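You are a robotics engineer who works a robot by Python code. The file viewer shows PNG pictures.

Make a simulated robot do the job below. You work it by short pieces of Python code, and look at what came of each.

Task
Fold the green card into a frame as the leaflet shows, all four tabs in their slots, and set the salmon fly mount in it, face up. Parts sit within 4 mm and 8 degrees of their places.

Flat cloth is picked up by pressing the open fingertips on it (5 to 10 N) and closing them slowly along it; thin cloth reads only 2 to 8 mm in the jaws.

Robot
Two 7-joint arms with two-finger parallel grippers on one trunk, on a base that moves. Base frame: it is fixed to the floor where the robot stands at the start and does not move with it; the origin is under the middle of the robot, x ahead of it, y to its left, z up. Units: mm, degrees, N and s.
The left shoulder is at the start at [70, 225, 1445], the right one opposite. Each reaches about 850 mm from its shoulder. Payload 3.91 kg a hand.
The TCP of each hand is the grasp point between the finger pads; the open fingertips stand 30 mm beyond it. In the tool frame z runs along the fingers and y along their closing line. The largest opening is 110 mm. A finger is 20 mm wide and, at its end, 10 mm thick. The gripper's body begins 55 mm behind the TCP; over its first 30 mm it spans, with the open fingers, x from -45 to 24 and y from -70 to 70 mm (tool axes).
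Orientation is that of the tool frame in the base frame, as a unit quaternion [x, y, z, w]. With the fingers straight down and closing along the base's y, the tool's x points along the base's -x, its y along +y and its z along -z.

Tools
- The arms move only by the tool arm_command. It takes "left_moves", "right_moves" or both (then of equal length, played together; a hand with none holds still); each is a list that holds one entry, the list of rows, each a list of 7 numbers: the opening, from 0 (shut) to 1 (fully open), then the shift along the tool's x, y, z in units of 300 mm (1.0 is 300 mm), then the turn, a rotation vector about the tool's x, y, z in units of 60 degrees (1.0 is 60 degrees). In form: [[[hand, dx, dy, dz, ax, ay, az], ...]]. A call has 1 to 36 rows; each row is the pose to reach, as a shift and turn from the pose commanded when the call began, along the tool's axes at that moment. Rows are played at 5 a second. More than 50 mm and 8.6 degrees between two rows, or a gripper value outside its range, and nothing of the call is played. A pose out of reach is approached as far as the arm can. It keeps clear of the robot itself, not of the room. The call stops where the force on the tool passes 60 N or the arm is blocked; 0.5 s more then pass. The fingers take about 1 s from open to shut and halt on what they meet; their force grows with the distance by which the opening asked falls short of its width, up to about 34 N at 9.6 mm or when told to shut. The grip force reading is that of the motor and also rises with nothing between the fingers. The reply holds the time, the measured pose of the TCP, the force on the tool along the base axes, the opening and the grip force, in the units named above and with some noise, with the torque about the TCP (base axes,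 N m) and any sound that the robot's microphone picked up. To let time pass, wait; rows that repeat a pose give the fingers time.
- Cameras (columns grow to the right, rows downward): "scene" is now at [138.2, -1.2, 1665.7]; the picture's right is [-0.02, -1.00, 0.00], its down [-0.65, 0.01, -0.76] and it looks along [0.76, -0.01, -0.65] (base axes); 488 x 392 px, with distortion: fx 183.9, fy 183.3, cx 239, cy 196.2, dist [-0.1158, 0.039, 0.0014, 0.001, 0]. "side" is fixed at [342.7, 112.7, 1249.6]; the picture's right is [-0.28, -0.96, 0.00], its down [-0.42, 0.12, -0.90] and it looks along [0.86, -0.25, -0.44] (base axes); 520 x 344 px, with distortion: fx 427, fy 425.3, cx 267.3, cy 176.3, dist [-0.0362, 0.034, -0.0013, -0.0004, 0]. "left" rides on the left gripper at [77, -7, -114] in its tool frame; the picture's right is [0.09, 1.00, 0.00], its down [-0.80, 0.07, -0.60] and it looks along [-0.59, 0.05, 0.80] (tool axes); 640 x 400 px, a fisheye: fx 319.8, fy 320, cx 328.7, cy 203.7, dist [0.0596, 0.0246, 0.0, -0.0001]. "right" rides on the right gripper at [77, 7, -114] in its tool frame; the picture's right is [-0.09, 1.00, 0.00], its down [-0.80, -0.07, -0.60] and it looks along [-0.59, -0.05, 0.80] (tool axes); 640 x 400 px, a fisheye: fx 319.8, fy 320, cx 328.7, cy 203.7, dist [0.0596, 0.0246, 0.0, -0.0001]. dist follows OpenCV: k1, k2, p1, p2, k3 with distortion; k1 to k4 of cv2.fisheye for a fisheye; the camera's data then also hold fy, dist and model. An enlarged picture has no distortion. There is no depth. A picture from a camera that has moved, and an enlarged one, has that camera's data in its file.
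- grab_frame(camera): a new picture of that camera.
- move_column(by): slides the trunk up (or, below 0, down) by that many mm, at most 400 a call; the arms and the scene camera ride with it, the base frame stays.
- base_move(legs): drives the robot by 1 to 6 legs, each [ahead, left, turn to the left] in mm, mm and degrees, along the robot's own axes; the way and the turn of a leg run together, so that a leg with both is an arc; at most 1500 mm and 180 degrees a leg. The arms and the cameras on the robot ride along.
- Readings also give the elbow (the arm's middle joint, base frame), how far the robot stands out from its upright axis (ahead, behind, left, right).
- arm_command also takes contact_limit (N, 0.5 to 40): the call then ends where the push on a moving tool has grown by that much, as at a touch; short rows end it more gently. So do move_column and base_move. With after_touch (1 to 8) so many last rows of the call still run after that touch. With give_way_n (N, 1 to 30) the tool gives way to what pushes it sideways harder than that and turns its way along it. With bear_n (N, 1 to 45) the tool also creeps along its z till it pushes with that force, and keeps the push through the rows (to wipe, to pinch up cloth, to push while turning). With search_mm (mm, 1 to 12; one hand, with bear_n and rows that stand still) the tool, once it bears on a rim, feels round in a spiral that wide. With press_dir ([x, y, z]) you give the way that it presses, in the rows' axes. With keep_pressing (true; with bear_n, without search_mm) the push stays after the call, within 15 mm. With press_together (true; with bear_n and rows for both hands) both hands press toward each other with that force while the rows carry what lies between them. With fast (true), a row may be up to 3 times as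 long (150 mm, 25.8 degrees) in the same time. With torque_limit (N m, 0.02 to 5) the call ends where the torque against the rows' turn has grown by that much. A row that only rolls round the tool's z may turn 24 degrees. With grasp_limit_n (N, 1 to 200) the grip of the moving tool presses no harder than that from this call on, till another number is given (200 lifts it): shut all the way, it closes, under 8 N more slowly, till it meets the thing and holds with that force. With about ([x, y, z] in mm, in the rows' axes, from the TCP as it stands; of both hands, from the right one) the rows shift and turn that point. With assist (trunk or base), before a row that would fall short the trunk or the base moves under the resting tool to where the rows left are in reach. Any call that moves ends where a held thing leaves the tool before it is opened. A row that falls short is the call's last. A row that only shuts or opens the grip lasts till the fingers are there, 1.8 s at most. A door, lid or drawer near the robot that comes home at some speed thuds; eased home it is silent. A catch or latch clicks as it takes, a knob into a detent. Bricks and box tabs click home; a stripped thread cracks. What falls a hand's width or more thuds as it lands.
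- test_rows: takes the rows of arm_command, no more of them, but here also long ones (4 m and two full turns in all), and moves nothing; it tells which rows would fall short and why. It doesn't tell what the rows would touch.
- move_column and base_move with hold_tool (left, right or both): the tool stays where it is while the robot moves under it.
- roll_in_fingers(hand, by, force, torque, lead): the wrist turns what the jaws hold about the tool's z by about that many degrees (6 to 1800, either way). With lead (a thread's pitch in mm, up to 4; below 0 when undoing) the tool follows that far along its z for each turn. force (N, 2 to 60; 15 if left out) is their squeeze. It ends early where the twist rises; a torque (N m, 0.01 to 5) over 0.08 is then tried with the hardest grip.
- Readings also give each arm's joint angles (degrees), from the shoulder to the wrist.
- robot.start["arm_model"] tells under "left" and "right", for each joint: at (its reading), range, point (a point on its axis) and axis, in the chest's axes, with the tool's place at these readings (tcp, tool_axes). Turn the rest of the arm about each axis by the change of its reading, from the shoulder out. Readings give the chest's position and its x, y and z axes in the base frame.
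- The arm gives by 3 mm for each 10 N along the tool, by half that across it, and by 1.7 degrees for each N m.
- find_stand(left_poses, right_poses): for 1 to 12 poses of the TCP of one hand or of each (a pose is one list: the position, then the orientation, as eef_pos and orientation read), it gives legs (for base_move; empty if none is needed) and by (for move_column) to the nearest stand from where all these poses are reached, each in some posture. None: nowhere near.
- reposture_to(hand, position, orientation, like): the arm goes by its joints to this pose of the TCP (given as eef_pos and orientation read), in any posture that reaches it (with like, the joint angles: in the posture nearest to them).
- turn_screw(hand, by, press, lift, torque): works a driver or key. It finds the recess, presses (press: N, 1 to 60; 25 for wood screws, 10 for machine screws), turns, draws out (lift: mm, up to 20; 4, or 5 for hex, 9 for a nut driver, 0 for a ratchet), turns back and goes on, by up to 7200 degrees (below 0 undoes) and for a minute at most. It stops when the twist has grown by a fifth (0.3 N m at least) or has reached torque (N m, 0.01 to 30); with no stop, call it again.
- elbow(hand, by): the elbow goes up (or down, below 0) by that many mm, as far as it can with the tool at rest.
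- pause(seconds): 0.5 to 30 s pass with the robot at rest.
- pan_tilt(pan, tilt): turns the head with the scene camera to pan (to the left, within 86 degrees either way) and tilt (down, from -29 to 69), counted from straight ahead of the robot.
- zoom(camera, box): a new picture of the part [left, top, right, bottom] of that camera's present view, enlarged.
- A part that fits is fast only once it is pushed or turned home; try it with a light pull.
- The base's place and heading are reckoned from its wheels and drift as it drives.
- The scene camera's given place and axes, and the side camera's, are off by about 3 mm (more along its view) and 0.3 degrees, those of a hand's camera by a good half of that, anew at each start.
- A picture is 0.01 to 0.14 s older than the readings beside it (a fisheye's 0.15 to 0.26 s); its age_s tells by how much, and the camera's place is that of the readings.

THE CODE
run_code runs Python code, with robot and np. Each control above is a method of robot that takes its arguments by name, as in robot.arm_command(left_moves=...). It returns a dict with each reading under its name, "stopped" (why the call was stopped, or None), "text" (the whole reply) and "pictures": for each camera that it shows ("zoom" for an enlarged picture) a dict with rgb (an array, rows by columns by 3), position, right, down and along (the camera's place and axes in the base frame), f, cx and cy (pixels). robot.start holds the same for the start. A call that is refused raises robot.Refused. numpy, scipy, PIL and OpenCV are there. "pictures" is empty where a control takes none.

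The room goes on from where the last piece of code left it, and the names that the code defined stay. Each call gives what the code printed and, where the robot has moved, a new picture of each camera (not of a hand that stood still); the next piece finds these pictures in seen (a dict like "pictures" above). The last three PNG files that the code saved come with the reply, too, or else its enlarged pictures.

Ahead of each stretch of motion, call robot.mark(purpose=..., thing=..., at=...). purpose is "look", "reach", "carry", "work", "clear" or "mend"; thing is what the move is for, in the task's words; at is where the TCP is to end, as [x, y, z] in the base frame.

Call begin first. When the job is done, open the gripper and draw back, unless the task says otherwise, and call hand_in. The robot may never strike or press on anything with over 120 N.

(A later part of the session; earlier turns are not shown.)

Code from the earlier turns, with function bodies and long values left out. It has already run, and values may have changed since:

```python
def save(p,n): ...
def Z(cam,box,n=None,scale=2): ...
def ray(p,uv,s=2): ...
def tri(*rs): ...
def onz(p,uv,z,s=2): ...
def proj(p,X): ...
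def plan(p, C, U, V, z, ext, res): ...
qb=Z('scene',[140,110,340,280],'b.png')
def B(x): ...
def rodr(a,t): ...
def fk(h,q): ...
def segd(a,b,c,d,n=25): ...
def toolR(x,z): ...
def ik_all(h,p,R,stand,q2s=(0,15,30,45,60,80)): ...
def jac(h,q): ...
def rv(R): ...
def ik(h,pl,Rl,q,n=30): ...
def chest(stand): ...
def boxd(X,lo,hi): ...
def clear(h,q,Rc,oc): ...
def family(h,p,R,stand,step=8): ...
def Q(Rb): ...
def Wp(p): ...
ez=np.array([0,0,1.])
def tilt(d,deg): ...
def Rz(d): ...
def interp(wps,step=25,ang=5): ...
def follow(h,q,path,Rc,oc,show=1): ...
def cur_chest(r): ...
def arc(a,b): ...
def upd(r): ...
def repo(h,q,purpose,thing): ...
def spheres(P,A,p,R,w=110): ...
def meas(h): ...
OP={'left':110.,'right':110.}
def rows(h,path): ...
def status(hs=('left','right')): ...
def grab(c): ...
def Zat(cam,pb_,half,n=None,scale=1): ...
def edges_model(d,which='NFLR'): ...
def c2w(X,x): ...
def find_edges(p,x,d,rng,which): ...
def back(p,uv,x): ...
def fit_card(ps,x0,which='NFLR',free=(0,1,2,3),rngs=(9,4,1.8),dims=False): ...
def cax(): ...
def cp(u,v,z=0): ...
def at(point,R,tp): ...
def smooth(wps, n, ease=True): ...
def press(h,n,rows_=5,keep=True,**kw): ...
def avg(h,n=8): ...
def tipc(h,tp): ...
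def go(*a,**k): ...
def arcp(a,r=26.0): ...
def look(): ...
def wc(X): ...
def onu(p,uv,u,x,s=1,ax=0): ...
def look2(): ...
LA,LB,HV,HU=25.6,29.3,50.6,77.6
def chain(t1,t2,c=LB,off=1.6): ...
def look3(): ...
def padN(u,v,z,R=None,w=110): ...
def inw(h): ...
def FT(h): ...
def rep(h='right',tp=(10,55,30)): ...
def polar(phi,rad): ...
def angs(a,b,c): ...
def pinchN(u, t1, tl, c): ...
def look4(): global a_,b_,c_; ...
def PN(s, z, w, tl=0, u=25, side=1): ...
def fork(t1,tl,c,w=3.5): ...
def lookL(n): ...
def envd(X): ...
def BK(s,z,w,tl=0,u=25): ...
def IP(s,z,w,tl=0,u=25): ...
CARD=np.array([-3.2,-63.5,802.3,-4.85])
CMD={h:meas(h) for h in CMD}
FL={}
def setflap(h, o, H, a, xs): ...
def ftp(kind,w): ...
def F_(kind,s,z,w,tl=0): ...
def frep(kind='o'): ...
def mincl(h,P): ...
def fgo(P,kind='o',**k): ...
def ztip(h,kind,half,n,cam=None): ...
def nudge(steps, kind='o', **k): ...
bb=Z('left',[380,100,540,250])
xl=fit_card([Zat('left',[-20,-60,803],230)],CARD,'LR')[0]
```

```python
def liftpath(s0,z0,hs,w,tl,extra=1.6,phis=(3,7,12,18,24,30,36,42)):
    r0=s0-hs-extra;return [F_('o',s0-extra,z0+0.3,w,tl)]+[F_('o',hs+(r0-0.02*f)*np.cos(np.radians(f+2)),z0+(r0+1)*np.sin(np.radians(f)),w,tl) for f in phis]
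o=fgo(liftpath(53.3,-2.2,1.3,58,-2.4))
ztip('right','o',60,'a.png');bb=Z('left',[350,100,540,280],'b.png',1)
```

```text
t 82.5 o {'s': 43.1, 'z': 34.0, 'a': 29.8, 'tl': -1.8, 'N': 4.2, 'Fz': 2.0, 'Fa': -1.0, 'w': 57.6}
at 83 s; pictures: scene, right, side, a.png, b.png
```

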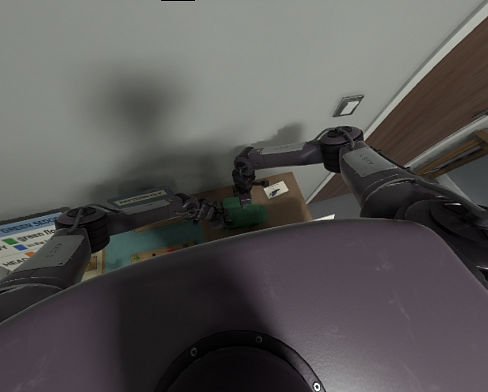

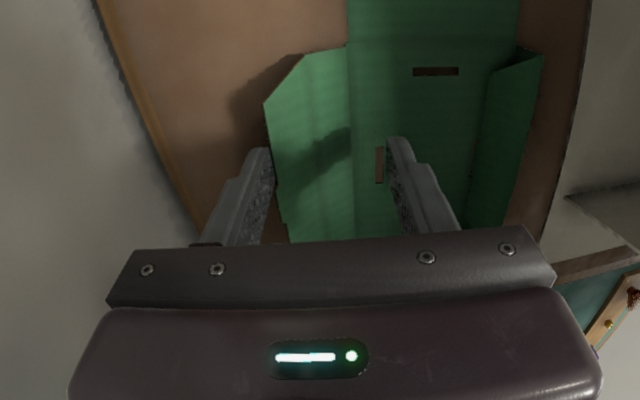

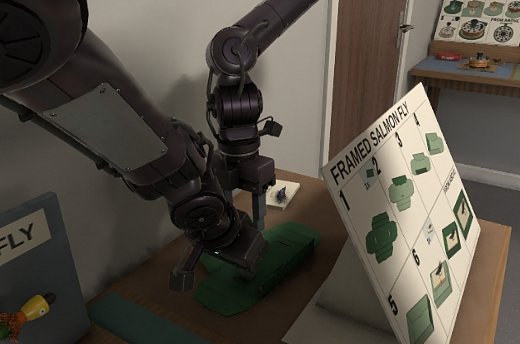

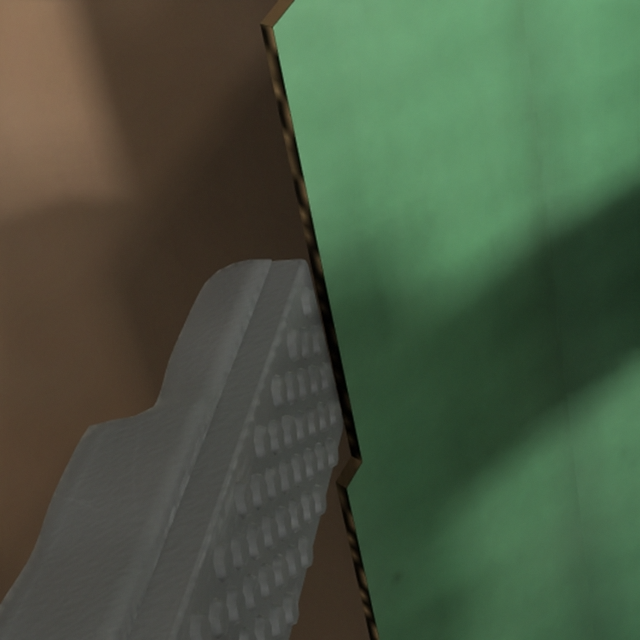

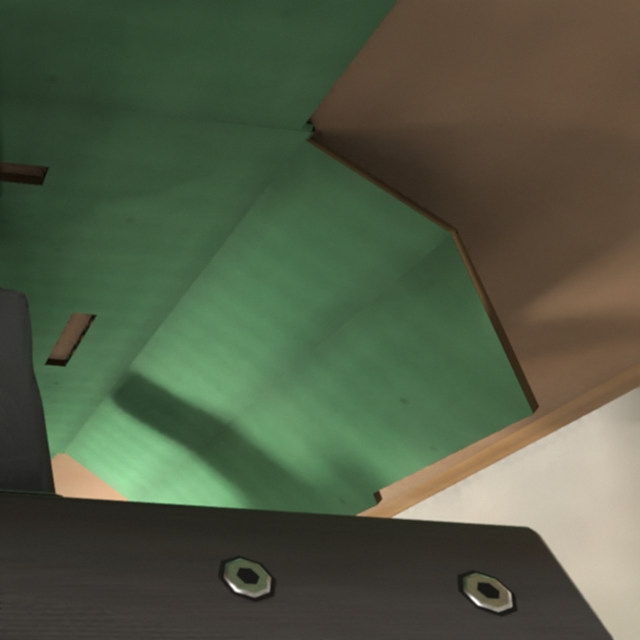

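```python
CARD=np.array([-1.7,-62.3,802.3,-4.95]);cu,cv=cax();FL['a']=np.array([25.5,0,0])
def forkpath():
    P=[F_('m',s,z,w,tl) for s,z,w,tl in((6,34.5,50,-1.5),(5,36,38,-0.5),(7,36,26,0),(9,34.5,15,0),(10.5,32,5,0),(11.5,31,5,0),(12.5,30.5,5,0))]
    P+=[F_('m',s,z,5,tl) for s,z,tl in((14.5,28.5,3),(17,25,7),(19,21,11),(20.5,17,15),(21.5,13.5,18))]
    return P
o=fgo(forkpath(),'m');Z('left',[330,100,520,280],'a.png',1)
o=fgo([F_('o',27,19,14,13),F_('o',32,27,20,6),F_('o',35,35,20,0)]);b2=Z('left',[330,100,520,280],'b.png',1)
print(fit_card([Zat('left',[-20,-60,803],230)],CARD,'LR'),fit_card([Zat('right',[20,-50,803],230)],CARD,'LR'))
```

```text
t 85.3 m {'s': 22.8, 'z': 15.1, 'a': 26.2, 'tl': 17.8, 'N': 0.7, 'Fz': 3.4, 'Fa': -0.7, 'w': 5.6}
t 86.4 o {'s': 36.0, 'z': 34.2, 'a': 25.6, 'tl': 0.1, 'N': -0.7, 'Fz': 0.7, 'Fa': 0.6, 'w': 20.0}
(array([ -0.11, -65.3 , 804.48,  -5.41]), 0.0, 40) (array([ -1.7 , -62.75, 804.43,  -5.04]), 0.01, 40)
at 86 s; pictures: scene, right, side, a.png, b.png
```

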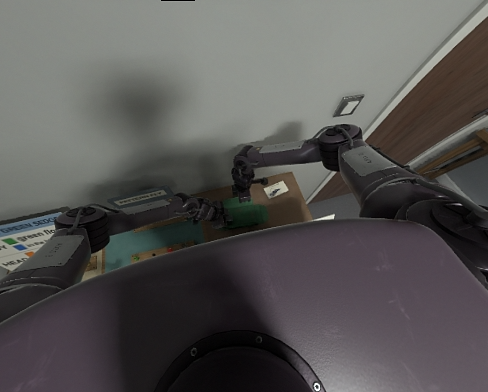

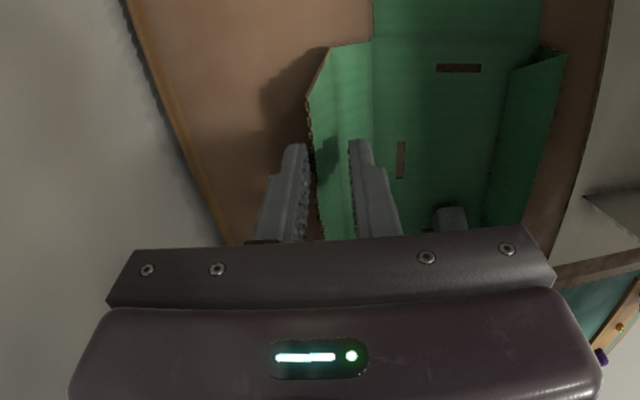

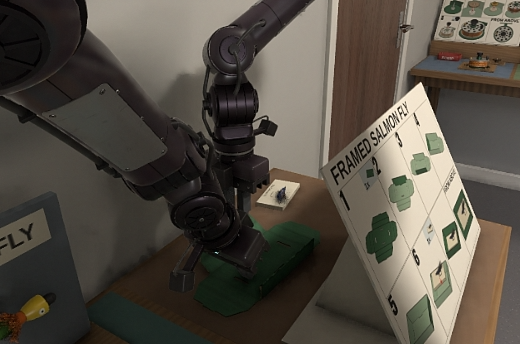

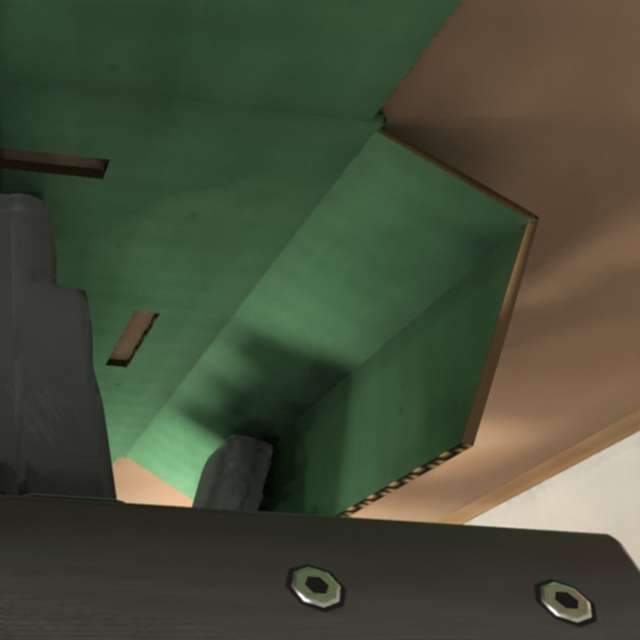

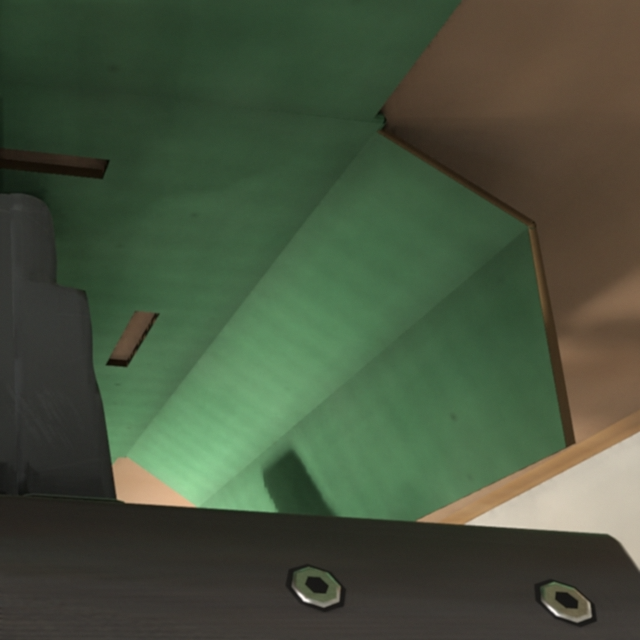

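```python
xl=np.array([-0.3,-65.2,804.48,-5.2]);m=np.array([1,-1,1])
angs(onu(b2,(380,131),-75.6,xl)*m,onu(b2,(526,222),-75.6,xl)*m,onu(b2,(463,443),-59,xl)*m)
angs(onu(b2,(380,131),-75.6,xl)*m,onu(b2,(528,228),-75.6,xl)*m,onu(b2,(566,447),-59,xl)*m)
def rollpath(st,zt,off=0.7,tl=5,oz=0):
    h=FL['h']
    P=smooth([(*CMD[h],20),F_('o',st+5,zt+5,20,1),F_('b',st-14,zt+8,20,3),F_('b',st+1,zt+6,20,tl),F_('b',st+3.5,zt-5,20,tl)],8)
    s,z=chain(37,38);P.append(F_('b',s-off,z-5+oz,20,tl));s,z=chain(41,42);P.append(F_('b',s-off,z-5+oz,20,tl))
    for i,t in enumerate(((46,47),(52,58),(59,70),(67,80),(77,87),(87,93))):
        s,z=chain(*t,24);P.append(F_('b',s-off,z+oz,20,tl*(1-(i+1)/6)))
    return P
P=rollpath(33,41.5);print(mincl('right',P));go(right=P,test=True)
# wall check from the light switch, seen from the start and from here
sw=Z('scene',[308,108,348,142],'a.png',1)
```

```text
[-75.6  -51.41   0.15] [-75.6  -71.46  13.49] [-59.   -67.22  41.44] t1,t2 34 65
[-75.6  -51.41   0.15] [-75.6  -71.56  14.48] [-59.   -83.4   40.72] t1,t2 35 30
(array([121.,   8., 229., 397.]), array([108.,  44.,  38.,  65.,  30.,  95., 118.]), True)
every row is in reach
at 86 s; pictures: scene, side, a.png
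```

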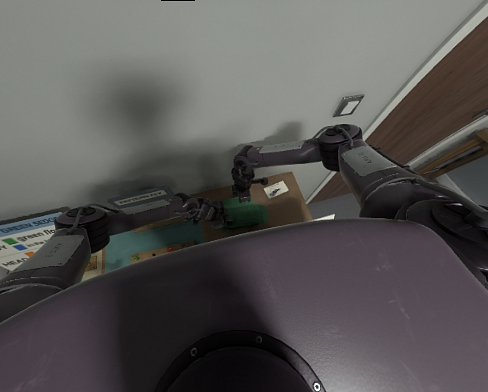

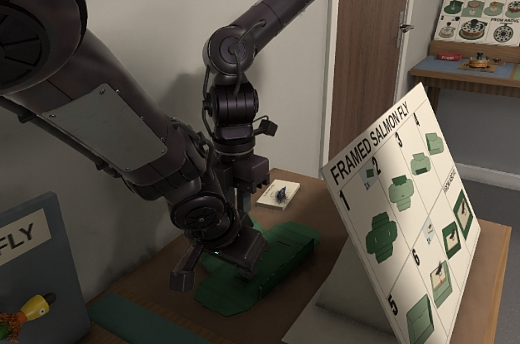

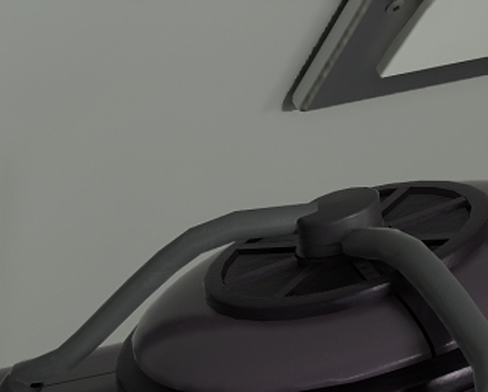

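```python
x,e=tri(ray(sw,(292,107),1),ray(qb,(611,158)));print(B(x),e)
def rollpath(st,zt,off=0.7,tl=12,oz=0):
    h=FL['h']
    P=smooth([(*CMD[h],20),F_('o',st+5,zt+6,20,tl*0.3),F_('b',st-14,zt+7,20,tl*0.7),F_('b',st+1,zt+5,20,tl),F_('b',st+4,zt-5,20,tl)],8)
    s,z=chain(37,35);P.append(F_('b',s+1-off,z-5+oz,20,tl));s,z=chain(41,41);P.append(F_('b',s+1-off,z-5+oz,20,tl))
    for i,t in enumerate(((46,47),(52,58),(59,70),(67,80),(77,87),(87,93))):
        s,z=chain(*t,24);P.append(F_('b',s-off,z+oz,20,tl*(1-(i+1)/6)))
    return P
P=rollpath(33.8,40.7);print(mincl('right',P))
o=fgo(P,'i',purpose='work',thing='second long flap');ztip('right','m',105,'a.png');b2=Z('left',[330,100,520,280],'b.png',1)
```

```text
[ 397.19  111.41 1161.79] [np.float64(3.847814175776508), np.float64(3.8478141757767923)]
(array([121.,   9., 229., 397.]), array([108.,  45.,  37.,  66.,  31.,  87., 118.]), True)
t 89.9 i {'s': -11.8, 'z': 28.7, 'a': 26.7, 'tl': -0.1, 'N': 0.2, 'Fz': 2.1, 'Fa': 0.2, 'w': 19.9}
at 90 s; pictures: scene, right, side, a.png, b.png
```

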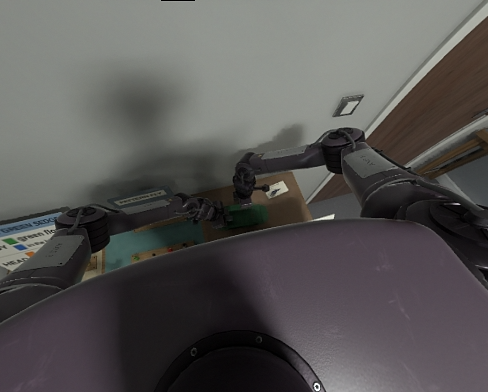

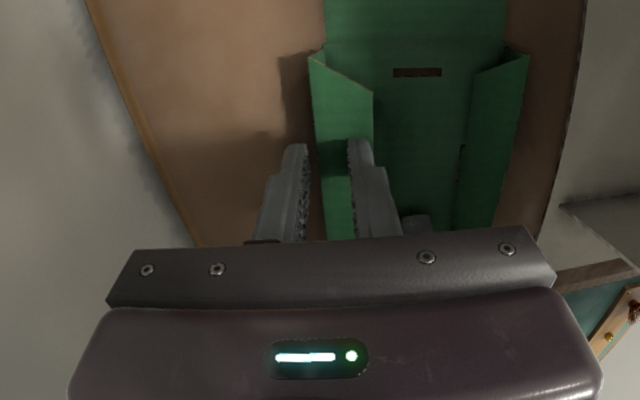

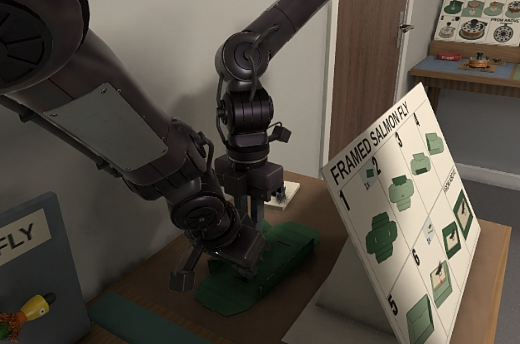

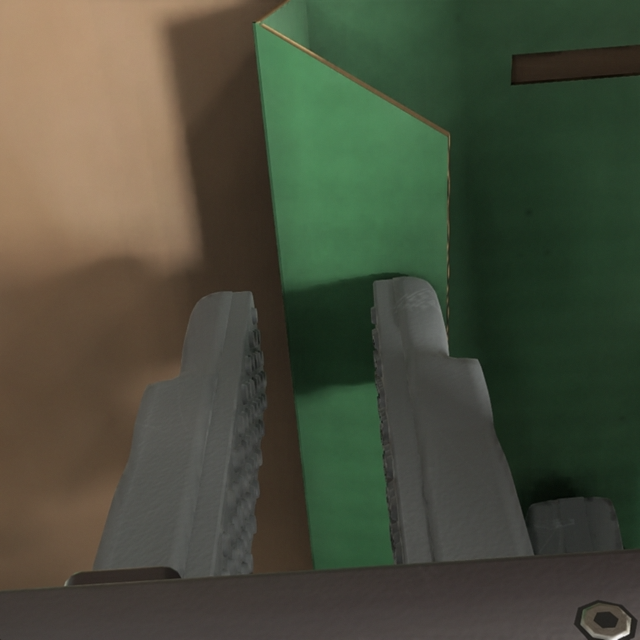

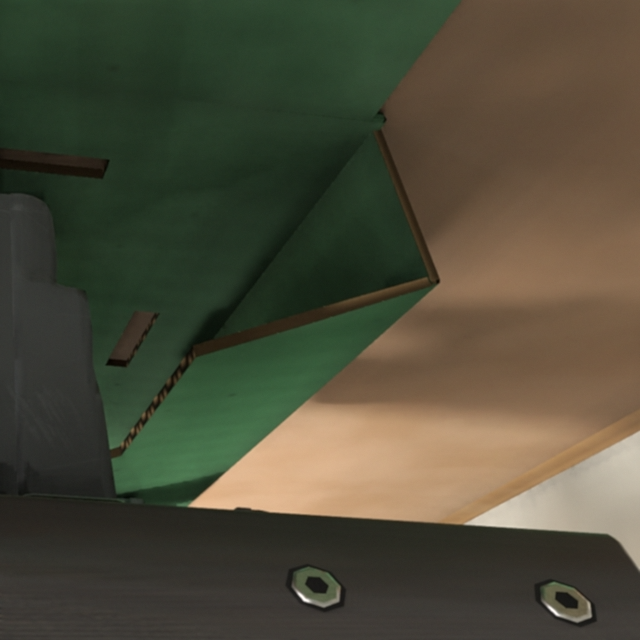

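```python
angs(onu(b2,(375,131),-75.6,xl)*m,onu(b2,(428,277),-75.6,xl)*m,onu(b2,(192,344),-59,xl)*m)
def diepath(ds=0,dz=0):
    return [F_('i',s+ds,z+dz,w) for s,z,w in((-14.4,24,20),(-14.2,20.5,20),(-13.2,17.5,17),(-12,15.3,17),(-10.8,13.3,14),(-9.8,11.3,14),(-9.1,9.5,14),(-8.6,8.3,14))]
o=fgo(diepath(-1.3,0.7),'i',purpose='work',thing='tab of the second long side');ztip('right','m',105,'a.png');b2=Z('left',[330,100,520,280],'b.png',1)
```

```text
[-75.6  -50.64   0.44] [-75.6  -55.16  24.38] [-59.   -27.1   29.43] t1,t2 79 90
t 91.6 i {'s': -8.4, 'z': 12.2, 'a': 26.5, 'tl': 0.0, 'N': 1.1, 'Fz': 4.4, 'Fa': 0.4, 'w': 14.4}
at 92 s; pictures: scene, right, side, a.png, b.png
```

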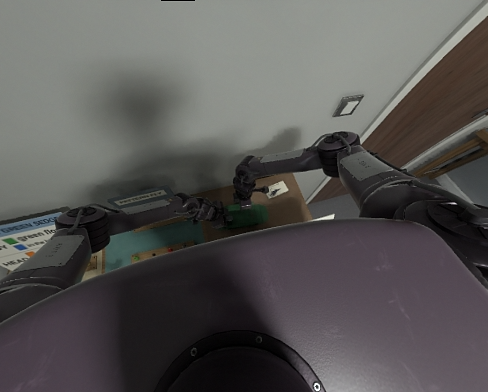

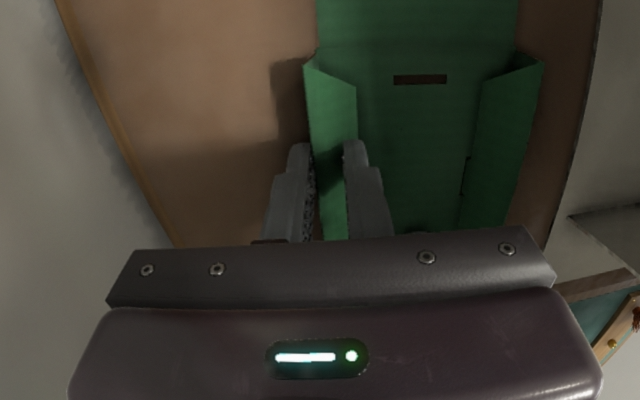

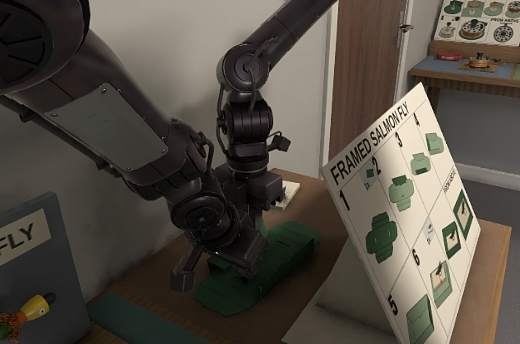

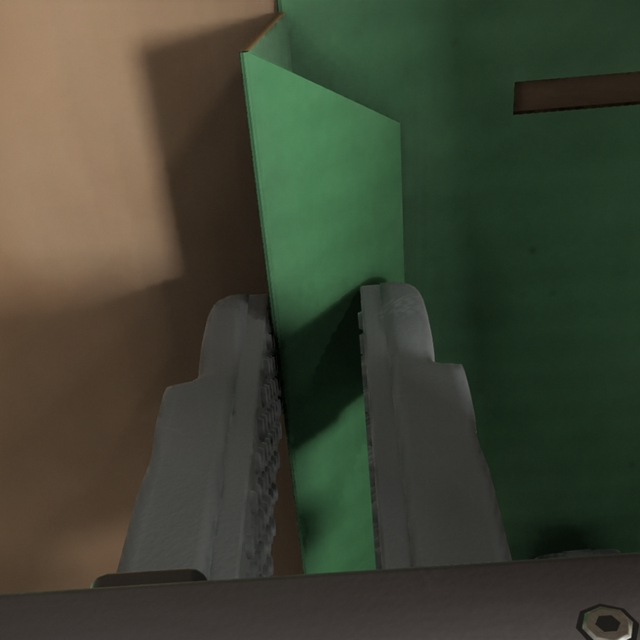

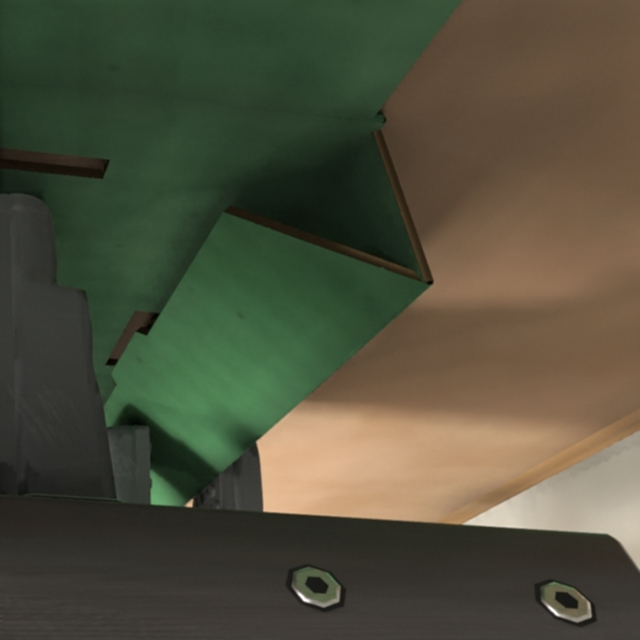

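```python
o=nudge([(-0.8,-1.3),(-1.4,-2.6),(-1.5,-3.5)],'i');ztip('right','m',105,'a.png');b2=Z('left',[330,100,520,280],'b.png',1)
```

```text
t 92.4 i {'s': -8.3, 'z': 9.6, 'a': 26.4, 'tl': 0.1, 'N': 0.0, 'Fz': 7.8, 'Fa': 0.6, 'w': 15.1}
at 92 s; pictures: scene, right, side, a.png, b.png
```

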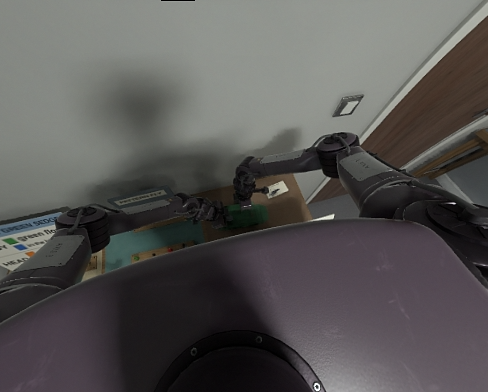

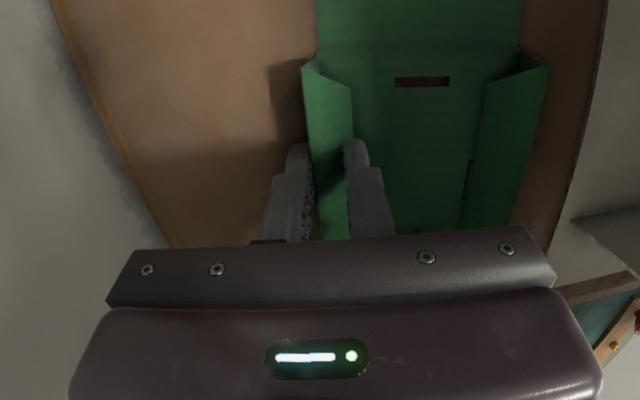

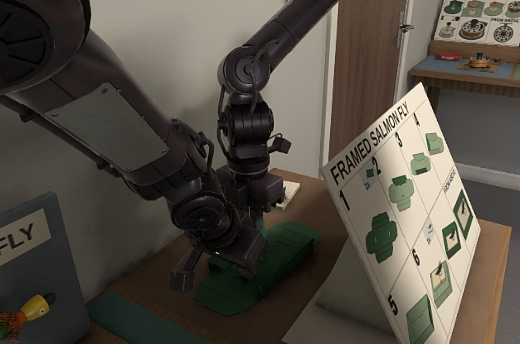

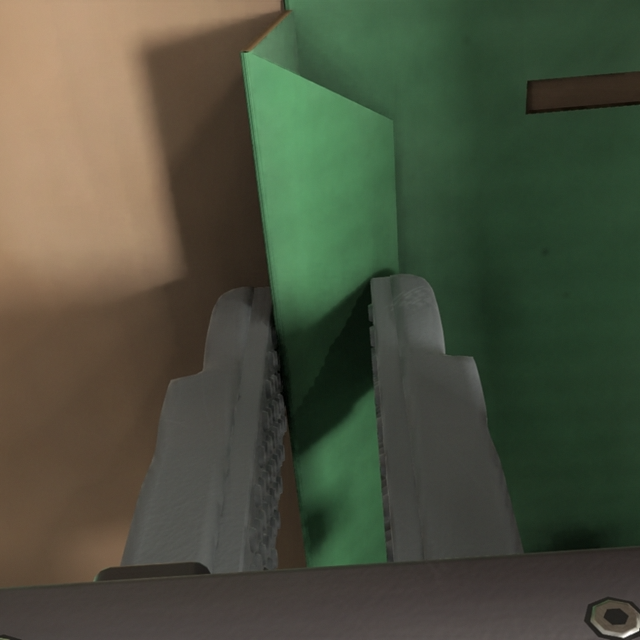

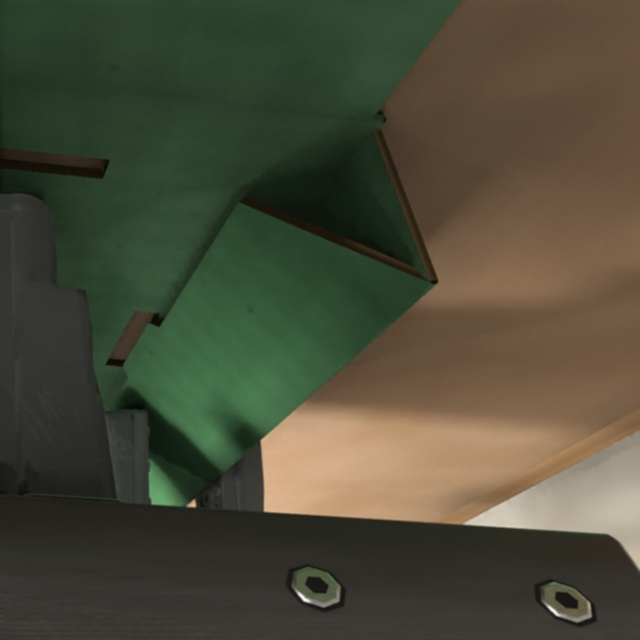

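```python
o=nudge([(-1.3,0.7),(-2.6,0.9),(-3.8,0.7)],'i');ztip('right','m',105,'a.png');b2=Z('left',[330,100,520,280],'b.png',1)
```

```text
TEXT ['heard: click']
t 93.2 i {'s': -11.3, 'z': 6.8, 'a': 26.0, 'tl': 0.1, 'N': 2.7, 'Fz': 3.6, 'Fa': 1.8, 'w': 14.7}
at 93 s; pictures: scene, side, a.png, b.png
```

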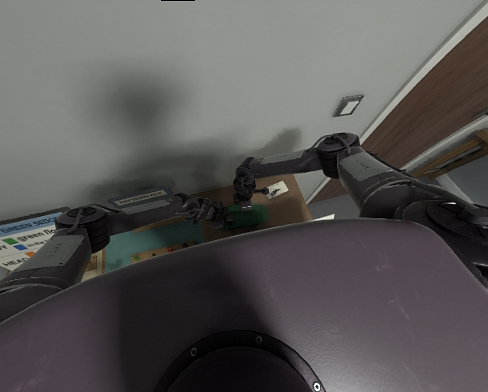

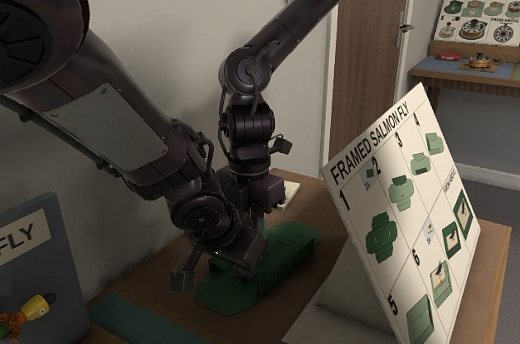

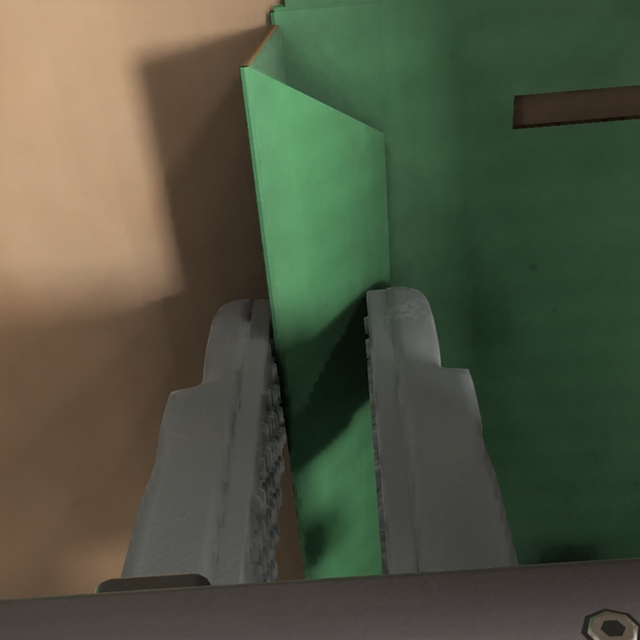

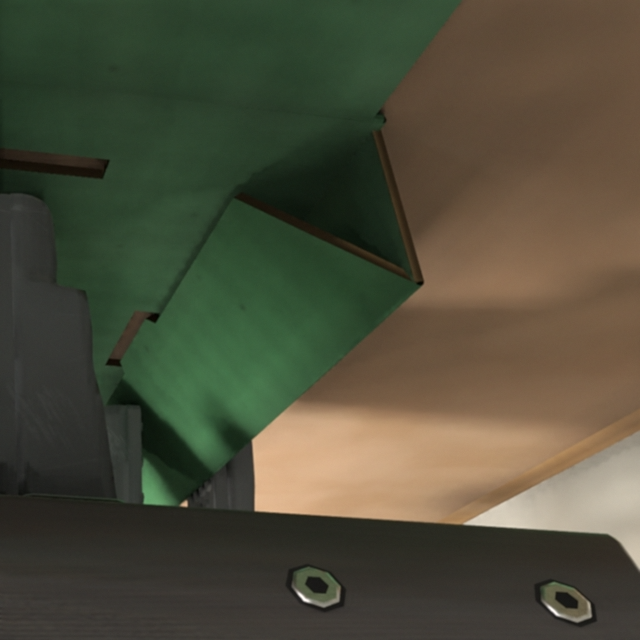

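```python
p,R=CMD['right'];p=p+cv*2
setflap('right',[1,0,0],HU,[0,0,0],[0,1,0])
e=F_('o',60.5,1,58,-2.3)
P=smooth([(*CMD['right'],20),(p+ez*16,R,20),(p+ez*30+cu*18-cv*8,Rz(8)@R,30),(cp(85,14,64),Rz(60)@R,58),F_('o',60,12,58,-2.3),e],18)
print(mincl('right',P));r=go(right=P,test=True)
if 'short' not in r['text']:
    o=fgo(P,purpose='reach',thing='first short flap')
    print(fit_card([Zat('left',[-20,-60,803],230)],CARD,'LR'),fit_card([Zat('right',cp(100,0),200)],CARD,'R'))
    ztip('right','o',50,'a.png');Z('left',[190,90,470,270],'b.png',1);status()
```

```text
(array([ 87.,  66., 228., 395.]), array([ 98.,  45.,  10.,  55.,  32.,  96., 119.]), True)
every row is in reach

Traceback (most recent call last):
  File "code67", line 7, in <module>
    o=fgo(P,purpose='reach',thing='first short flap')
  File "code56", line 19, in fgo
    r=go(**{FL['h']:P},quiet=True,**k);return frep(kind)
  File "code29", line 4, in go
    with contextlib.redirect_stdout(b): r=_go(*a,**{**k,'quiet':True})
                                          ~~~^^^^^^^^^^^^^^^^^^^^^^^^^
  File "code21", line 25, in go
    r=upd(robot.arm_command(**a,**kw))
          ~~~~~~~~~~~~~~~~~^^^^^^^^^^
Refused: row 13 steps farther than a row can; nothing moved
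at 93 s; pictures: scene, side
```

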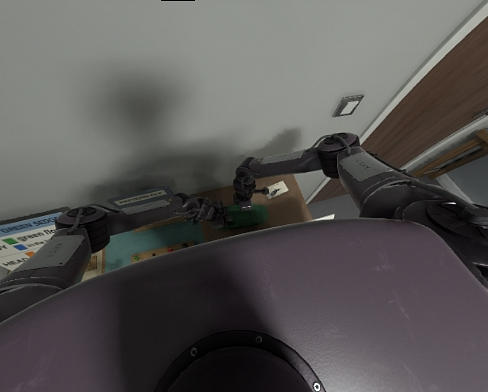

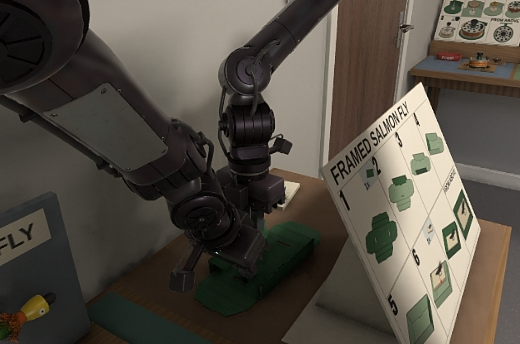

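```python
def auto(wps,n0):
    for n in range(n0,37):
        P=smooth(wps,n);A=[wps[0]]+P
        if max(np.degrees(np.linalg.norm(rv(a[1].T@b[1]))) for a,b in zip(A[:-1],A[1:]))<8.2 and max(np.linalg.norm(a[0]-b[0]) for a,b in zip(A[:-1],A[1:]))<45: return P
    raise ValueError
P=auto([(*CMD['right'],20),(p+ez*16,R,20),(p+ez*30+cu*18-cv*8,Rz(10)@R,30),(cp(88,12,66),Rz(65)@R,58),F_('o',60,12,58,-2.3),e],18);print(len(P))
o=fgo(P,purpose='reach',thing='first short flap')
print(fit_card([Zat('left',[-20,-60,803],230)],CARD,'LR'),fit_card([Zat('right',cp(100,0),200)],CARD,'R'))
ztip('right','o',50,'a.png');Z('left',[190,90,470,270],'b.png',1);status()
```

```text
18
t 97.3 o {'s': 63.6, 'z': -0.2, 'a': 2.0, 'tl': -2.5, 'N': 0.1, 'Fz': -0.6, 'Fa': 0.0, 'w': 58.2}
(array([ -0.19, -63.75, 804.3 ,  -5.99]), 0.04, 40) (array([ -0.38, -62.71, 802.73,  -5.82]), 0.01, 40)
left p [-57.41 -60.97 832.8 ] err [1.48 0.27 9.5 ] [-0.04 -0.71 -0.26] F [-4.83 -3.03 30.1 ] T [-133.39  -26.6   -40.  ] w 0.0 26.6 
     q [  49.   18. -109.   69.  -25.   -3.   39.] clr [ 49. 111.  58. 202.]
right p [111.46 -70.1  833.3 ] err [ 3.24  1.72 -1.14] [ 0.14  0.19 -0.19] F [ 0.14  0.01 -0.6 ] T [ 28.26   1.14 -10.  ] w 58.2 0.1 
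     q [  62.   36. -124.   84.  -35.  -16.  -38.] clr [ 88.  89. 310. 445.]
at 97 s; pictures: scene, right, side, a.png, b.png
```

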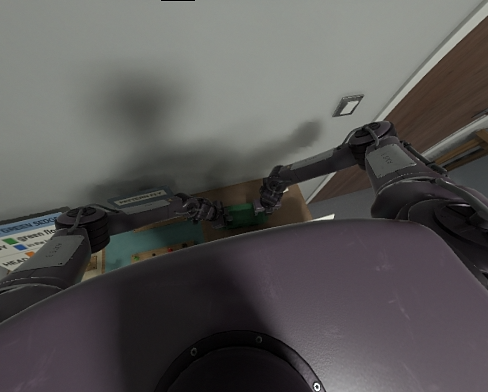

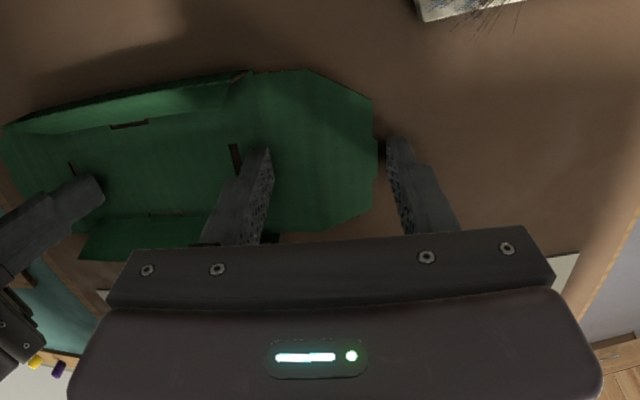

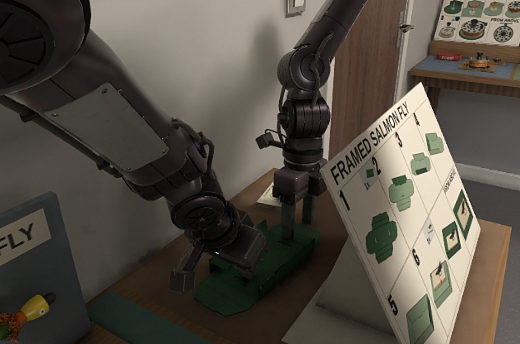

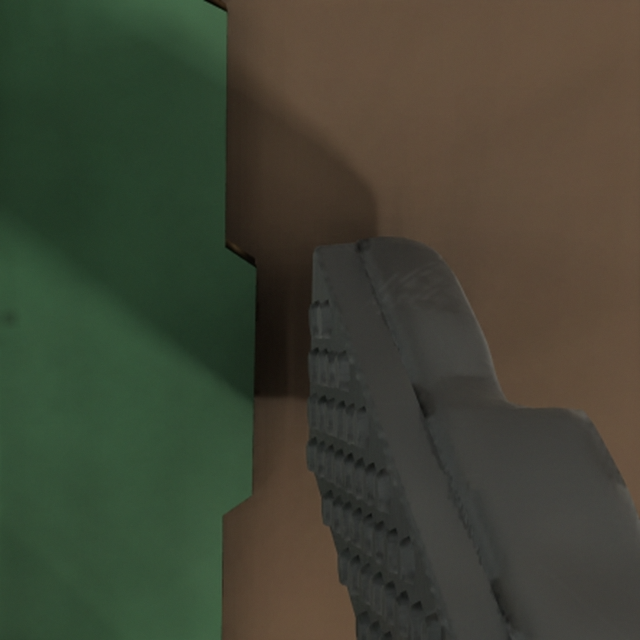

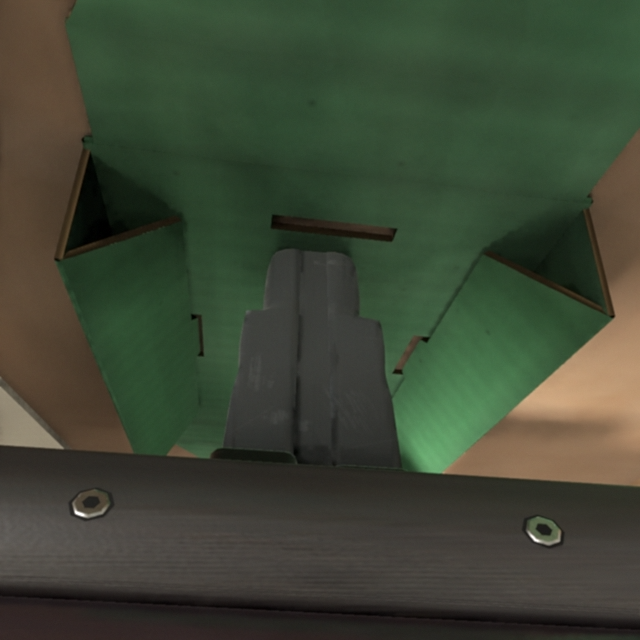

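```python
CARD=np.array([-0.4,-62.7,802.3,-5.85]);cu,cv=cax();CMD['right']=meas('right');frep()
o=fgo([F_('o',s,z,58,-2.2) for s,z in((60.5,-1),(58.5,-1.8),(56.5,-2.1),(54.6,-2.2))],purpose='work',thing='first short flap')
ztip('right','o',50,'a.png');Z('side',[275,225,325,260],'b.png',1);print(FT('right'))
```

```text
t 97.3 o {'s': 62.2, 'z': -0.2, 'a': 4.5, 'tl': -2.5, 'N': 0.1, 'Fz': -0.6, 'Fa': 0.0, 'w': 58.2}
t 98.3 o {'s': 54.6, 'z': -1.1, 'a': -0.8, 'tl': -1.8, 'N': 1.1, 'Fz': 3.4, 'Fa': -1.0, 'w': 58.8}
(array([ 1.14, -0.98,  3.4 ]), array([ -29.94, -140.01,  -20.  ]))
at 98 s; pictures: scene, right, side, a.png, b.png
```

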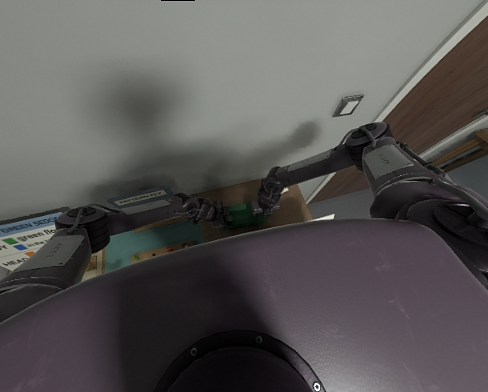

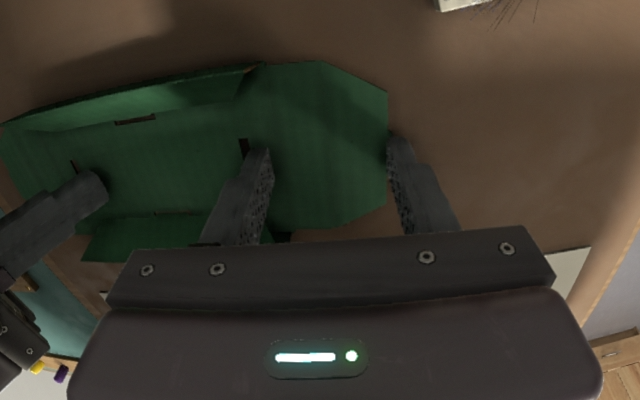

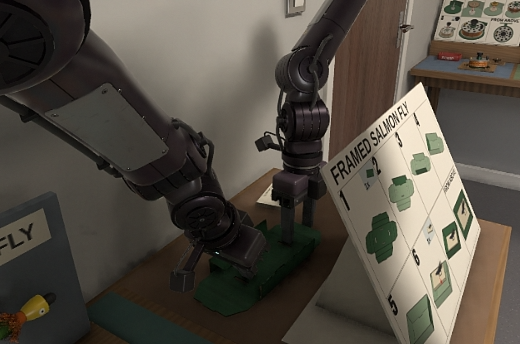

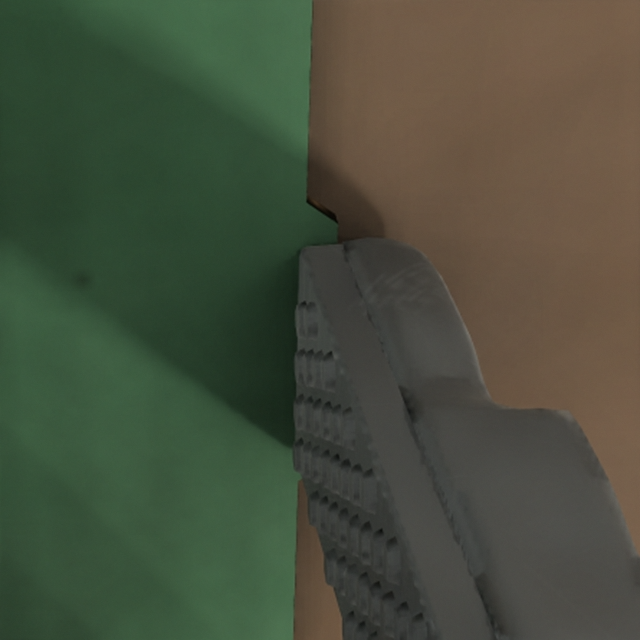

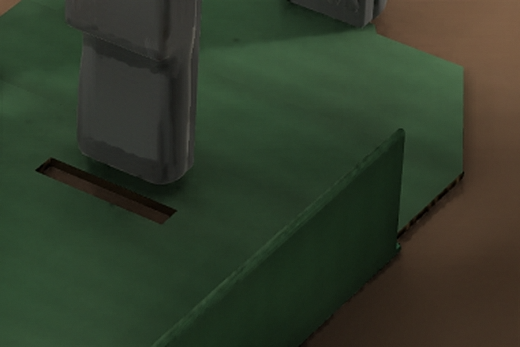

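```python
o=fgo([F_('o',s,z,58,-2.4) for s,z in((55.5,1),(58.5,1),(60,-1),(59.7,-2.8),(59.2,-3.8))],purpose='mend',thing='first short flap');print(FT('right'))
ztip('right','o',50,'a.png')
```

```text
t 100.1 o {'s': 57.6, 'z': -2.2, 'a': -0.9, 'tl': -2.1, 'N': 2.6, 'Fz': 3.6, 'Fa': 1.2, 'w': 58.9}
(array([2.62, 1.16, 3.6 ]), array([  10.1, -220. ,   50. ]))
at 100 s; pictures: scene, side, a.png
```

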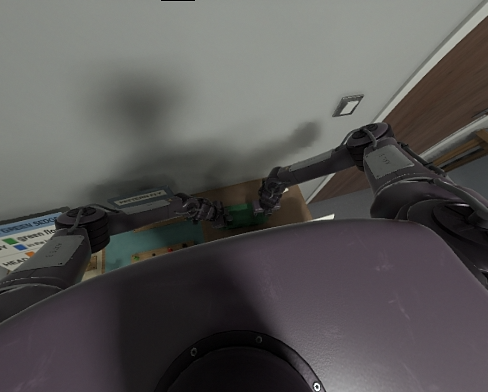

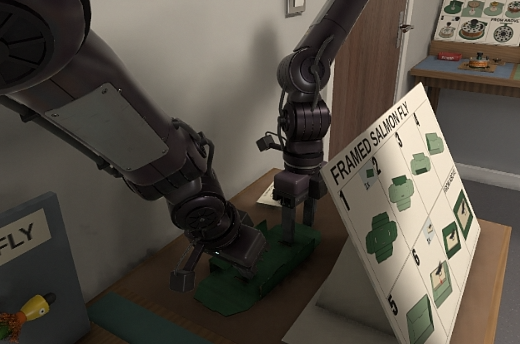

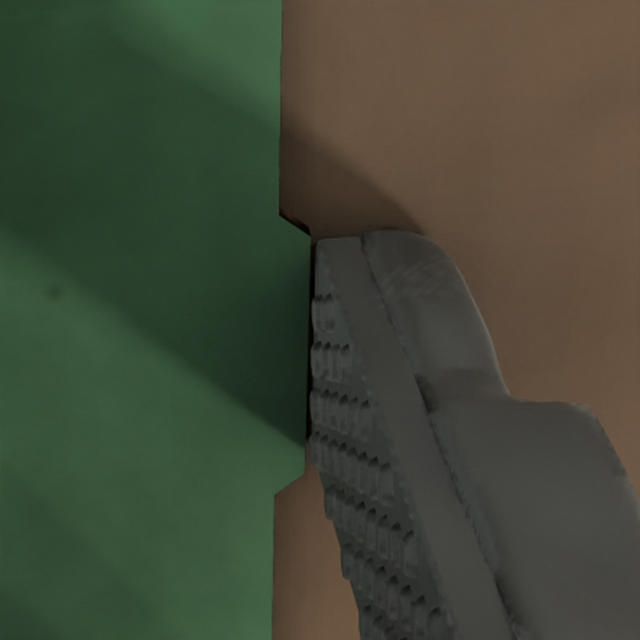

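```python
sref=Z('side',[275,225,325,260])
o=nudge([(-0.8,0.8),(-1,3),(-1.1,5.5)]);print(FT('right'))
ztip('right','o',50,'a.png');Z('side',[275,225,325,260],'b.png',1)
```

```text
t 101.1 o {'s': 54.9, 'z': 2.9, 'a': -0.3, 'tl': -2.1, 'N': -0.1, 'Fz': 0.4, 'Fa': 0.2, 'w': 58.4}
(array([-0.1,  0.2,  0.4]), array([  2.01, -14.  , -10.  ]))
at 101 s; pictures: scene, right, side, a.png, b.png
```

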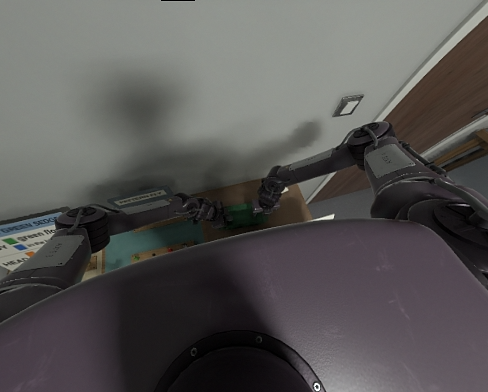

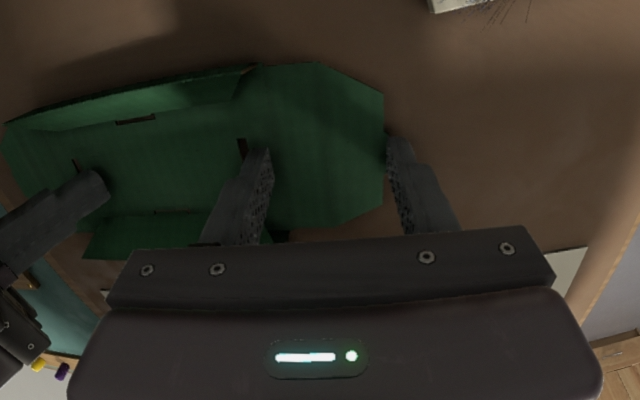

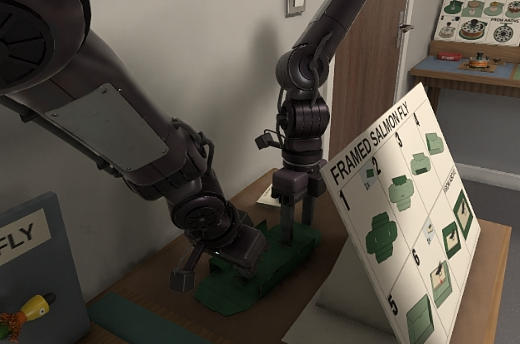

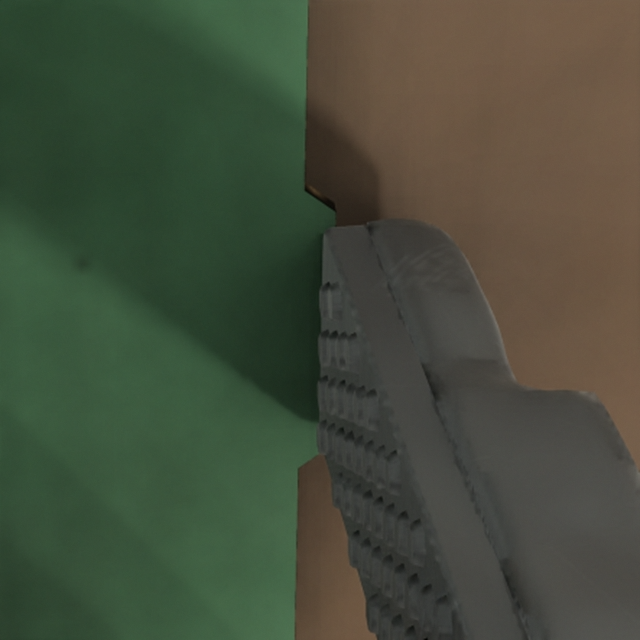

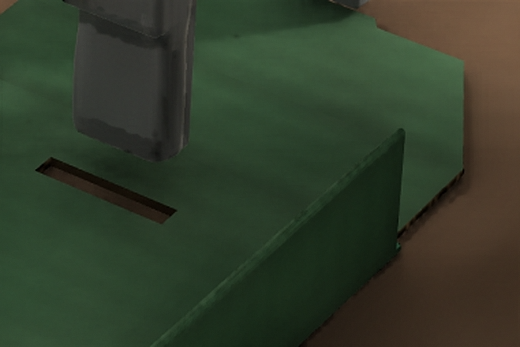

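```python
o=fgo([F_('o',s,z,58,-2.4) for s,z in((61.5,1.7),(63.7,0.5),(63.7,-2.3),(62.5,-3.4),(60.7,-3.4),(59,-3.3))],purpose='work',thing='first short flap');print(FT('right'))
ztip('right','o',50,'a.png');Z('side',[275,215,325,250],'b.png',2)
```

```text
t 102.5 o {'s': 58.0, 'z': -0.9, 'a': -0.5, 'tl': -2.1, 'N': 1.9, 'Fz': -0.2, 'Fa': -0.1, 'w': 58.8}
(array([ 1.94, -0.08, -0.2 ]), array([ -9.97, -80.  , -20.  ]))
at 102 s; pictures: scene, right, side, a.png, b.png
```

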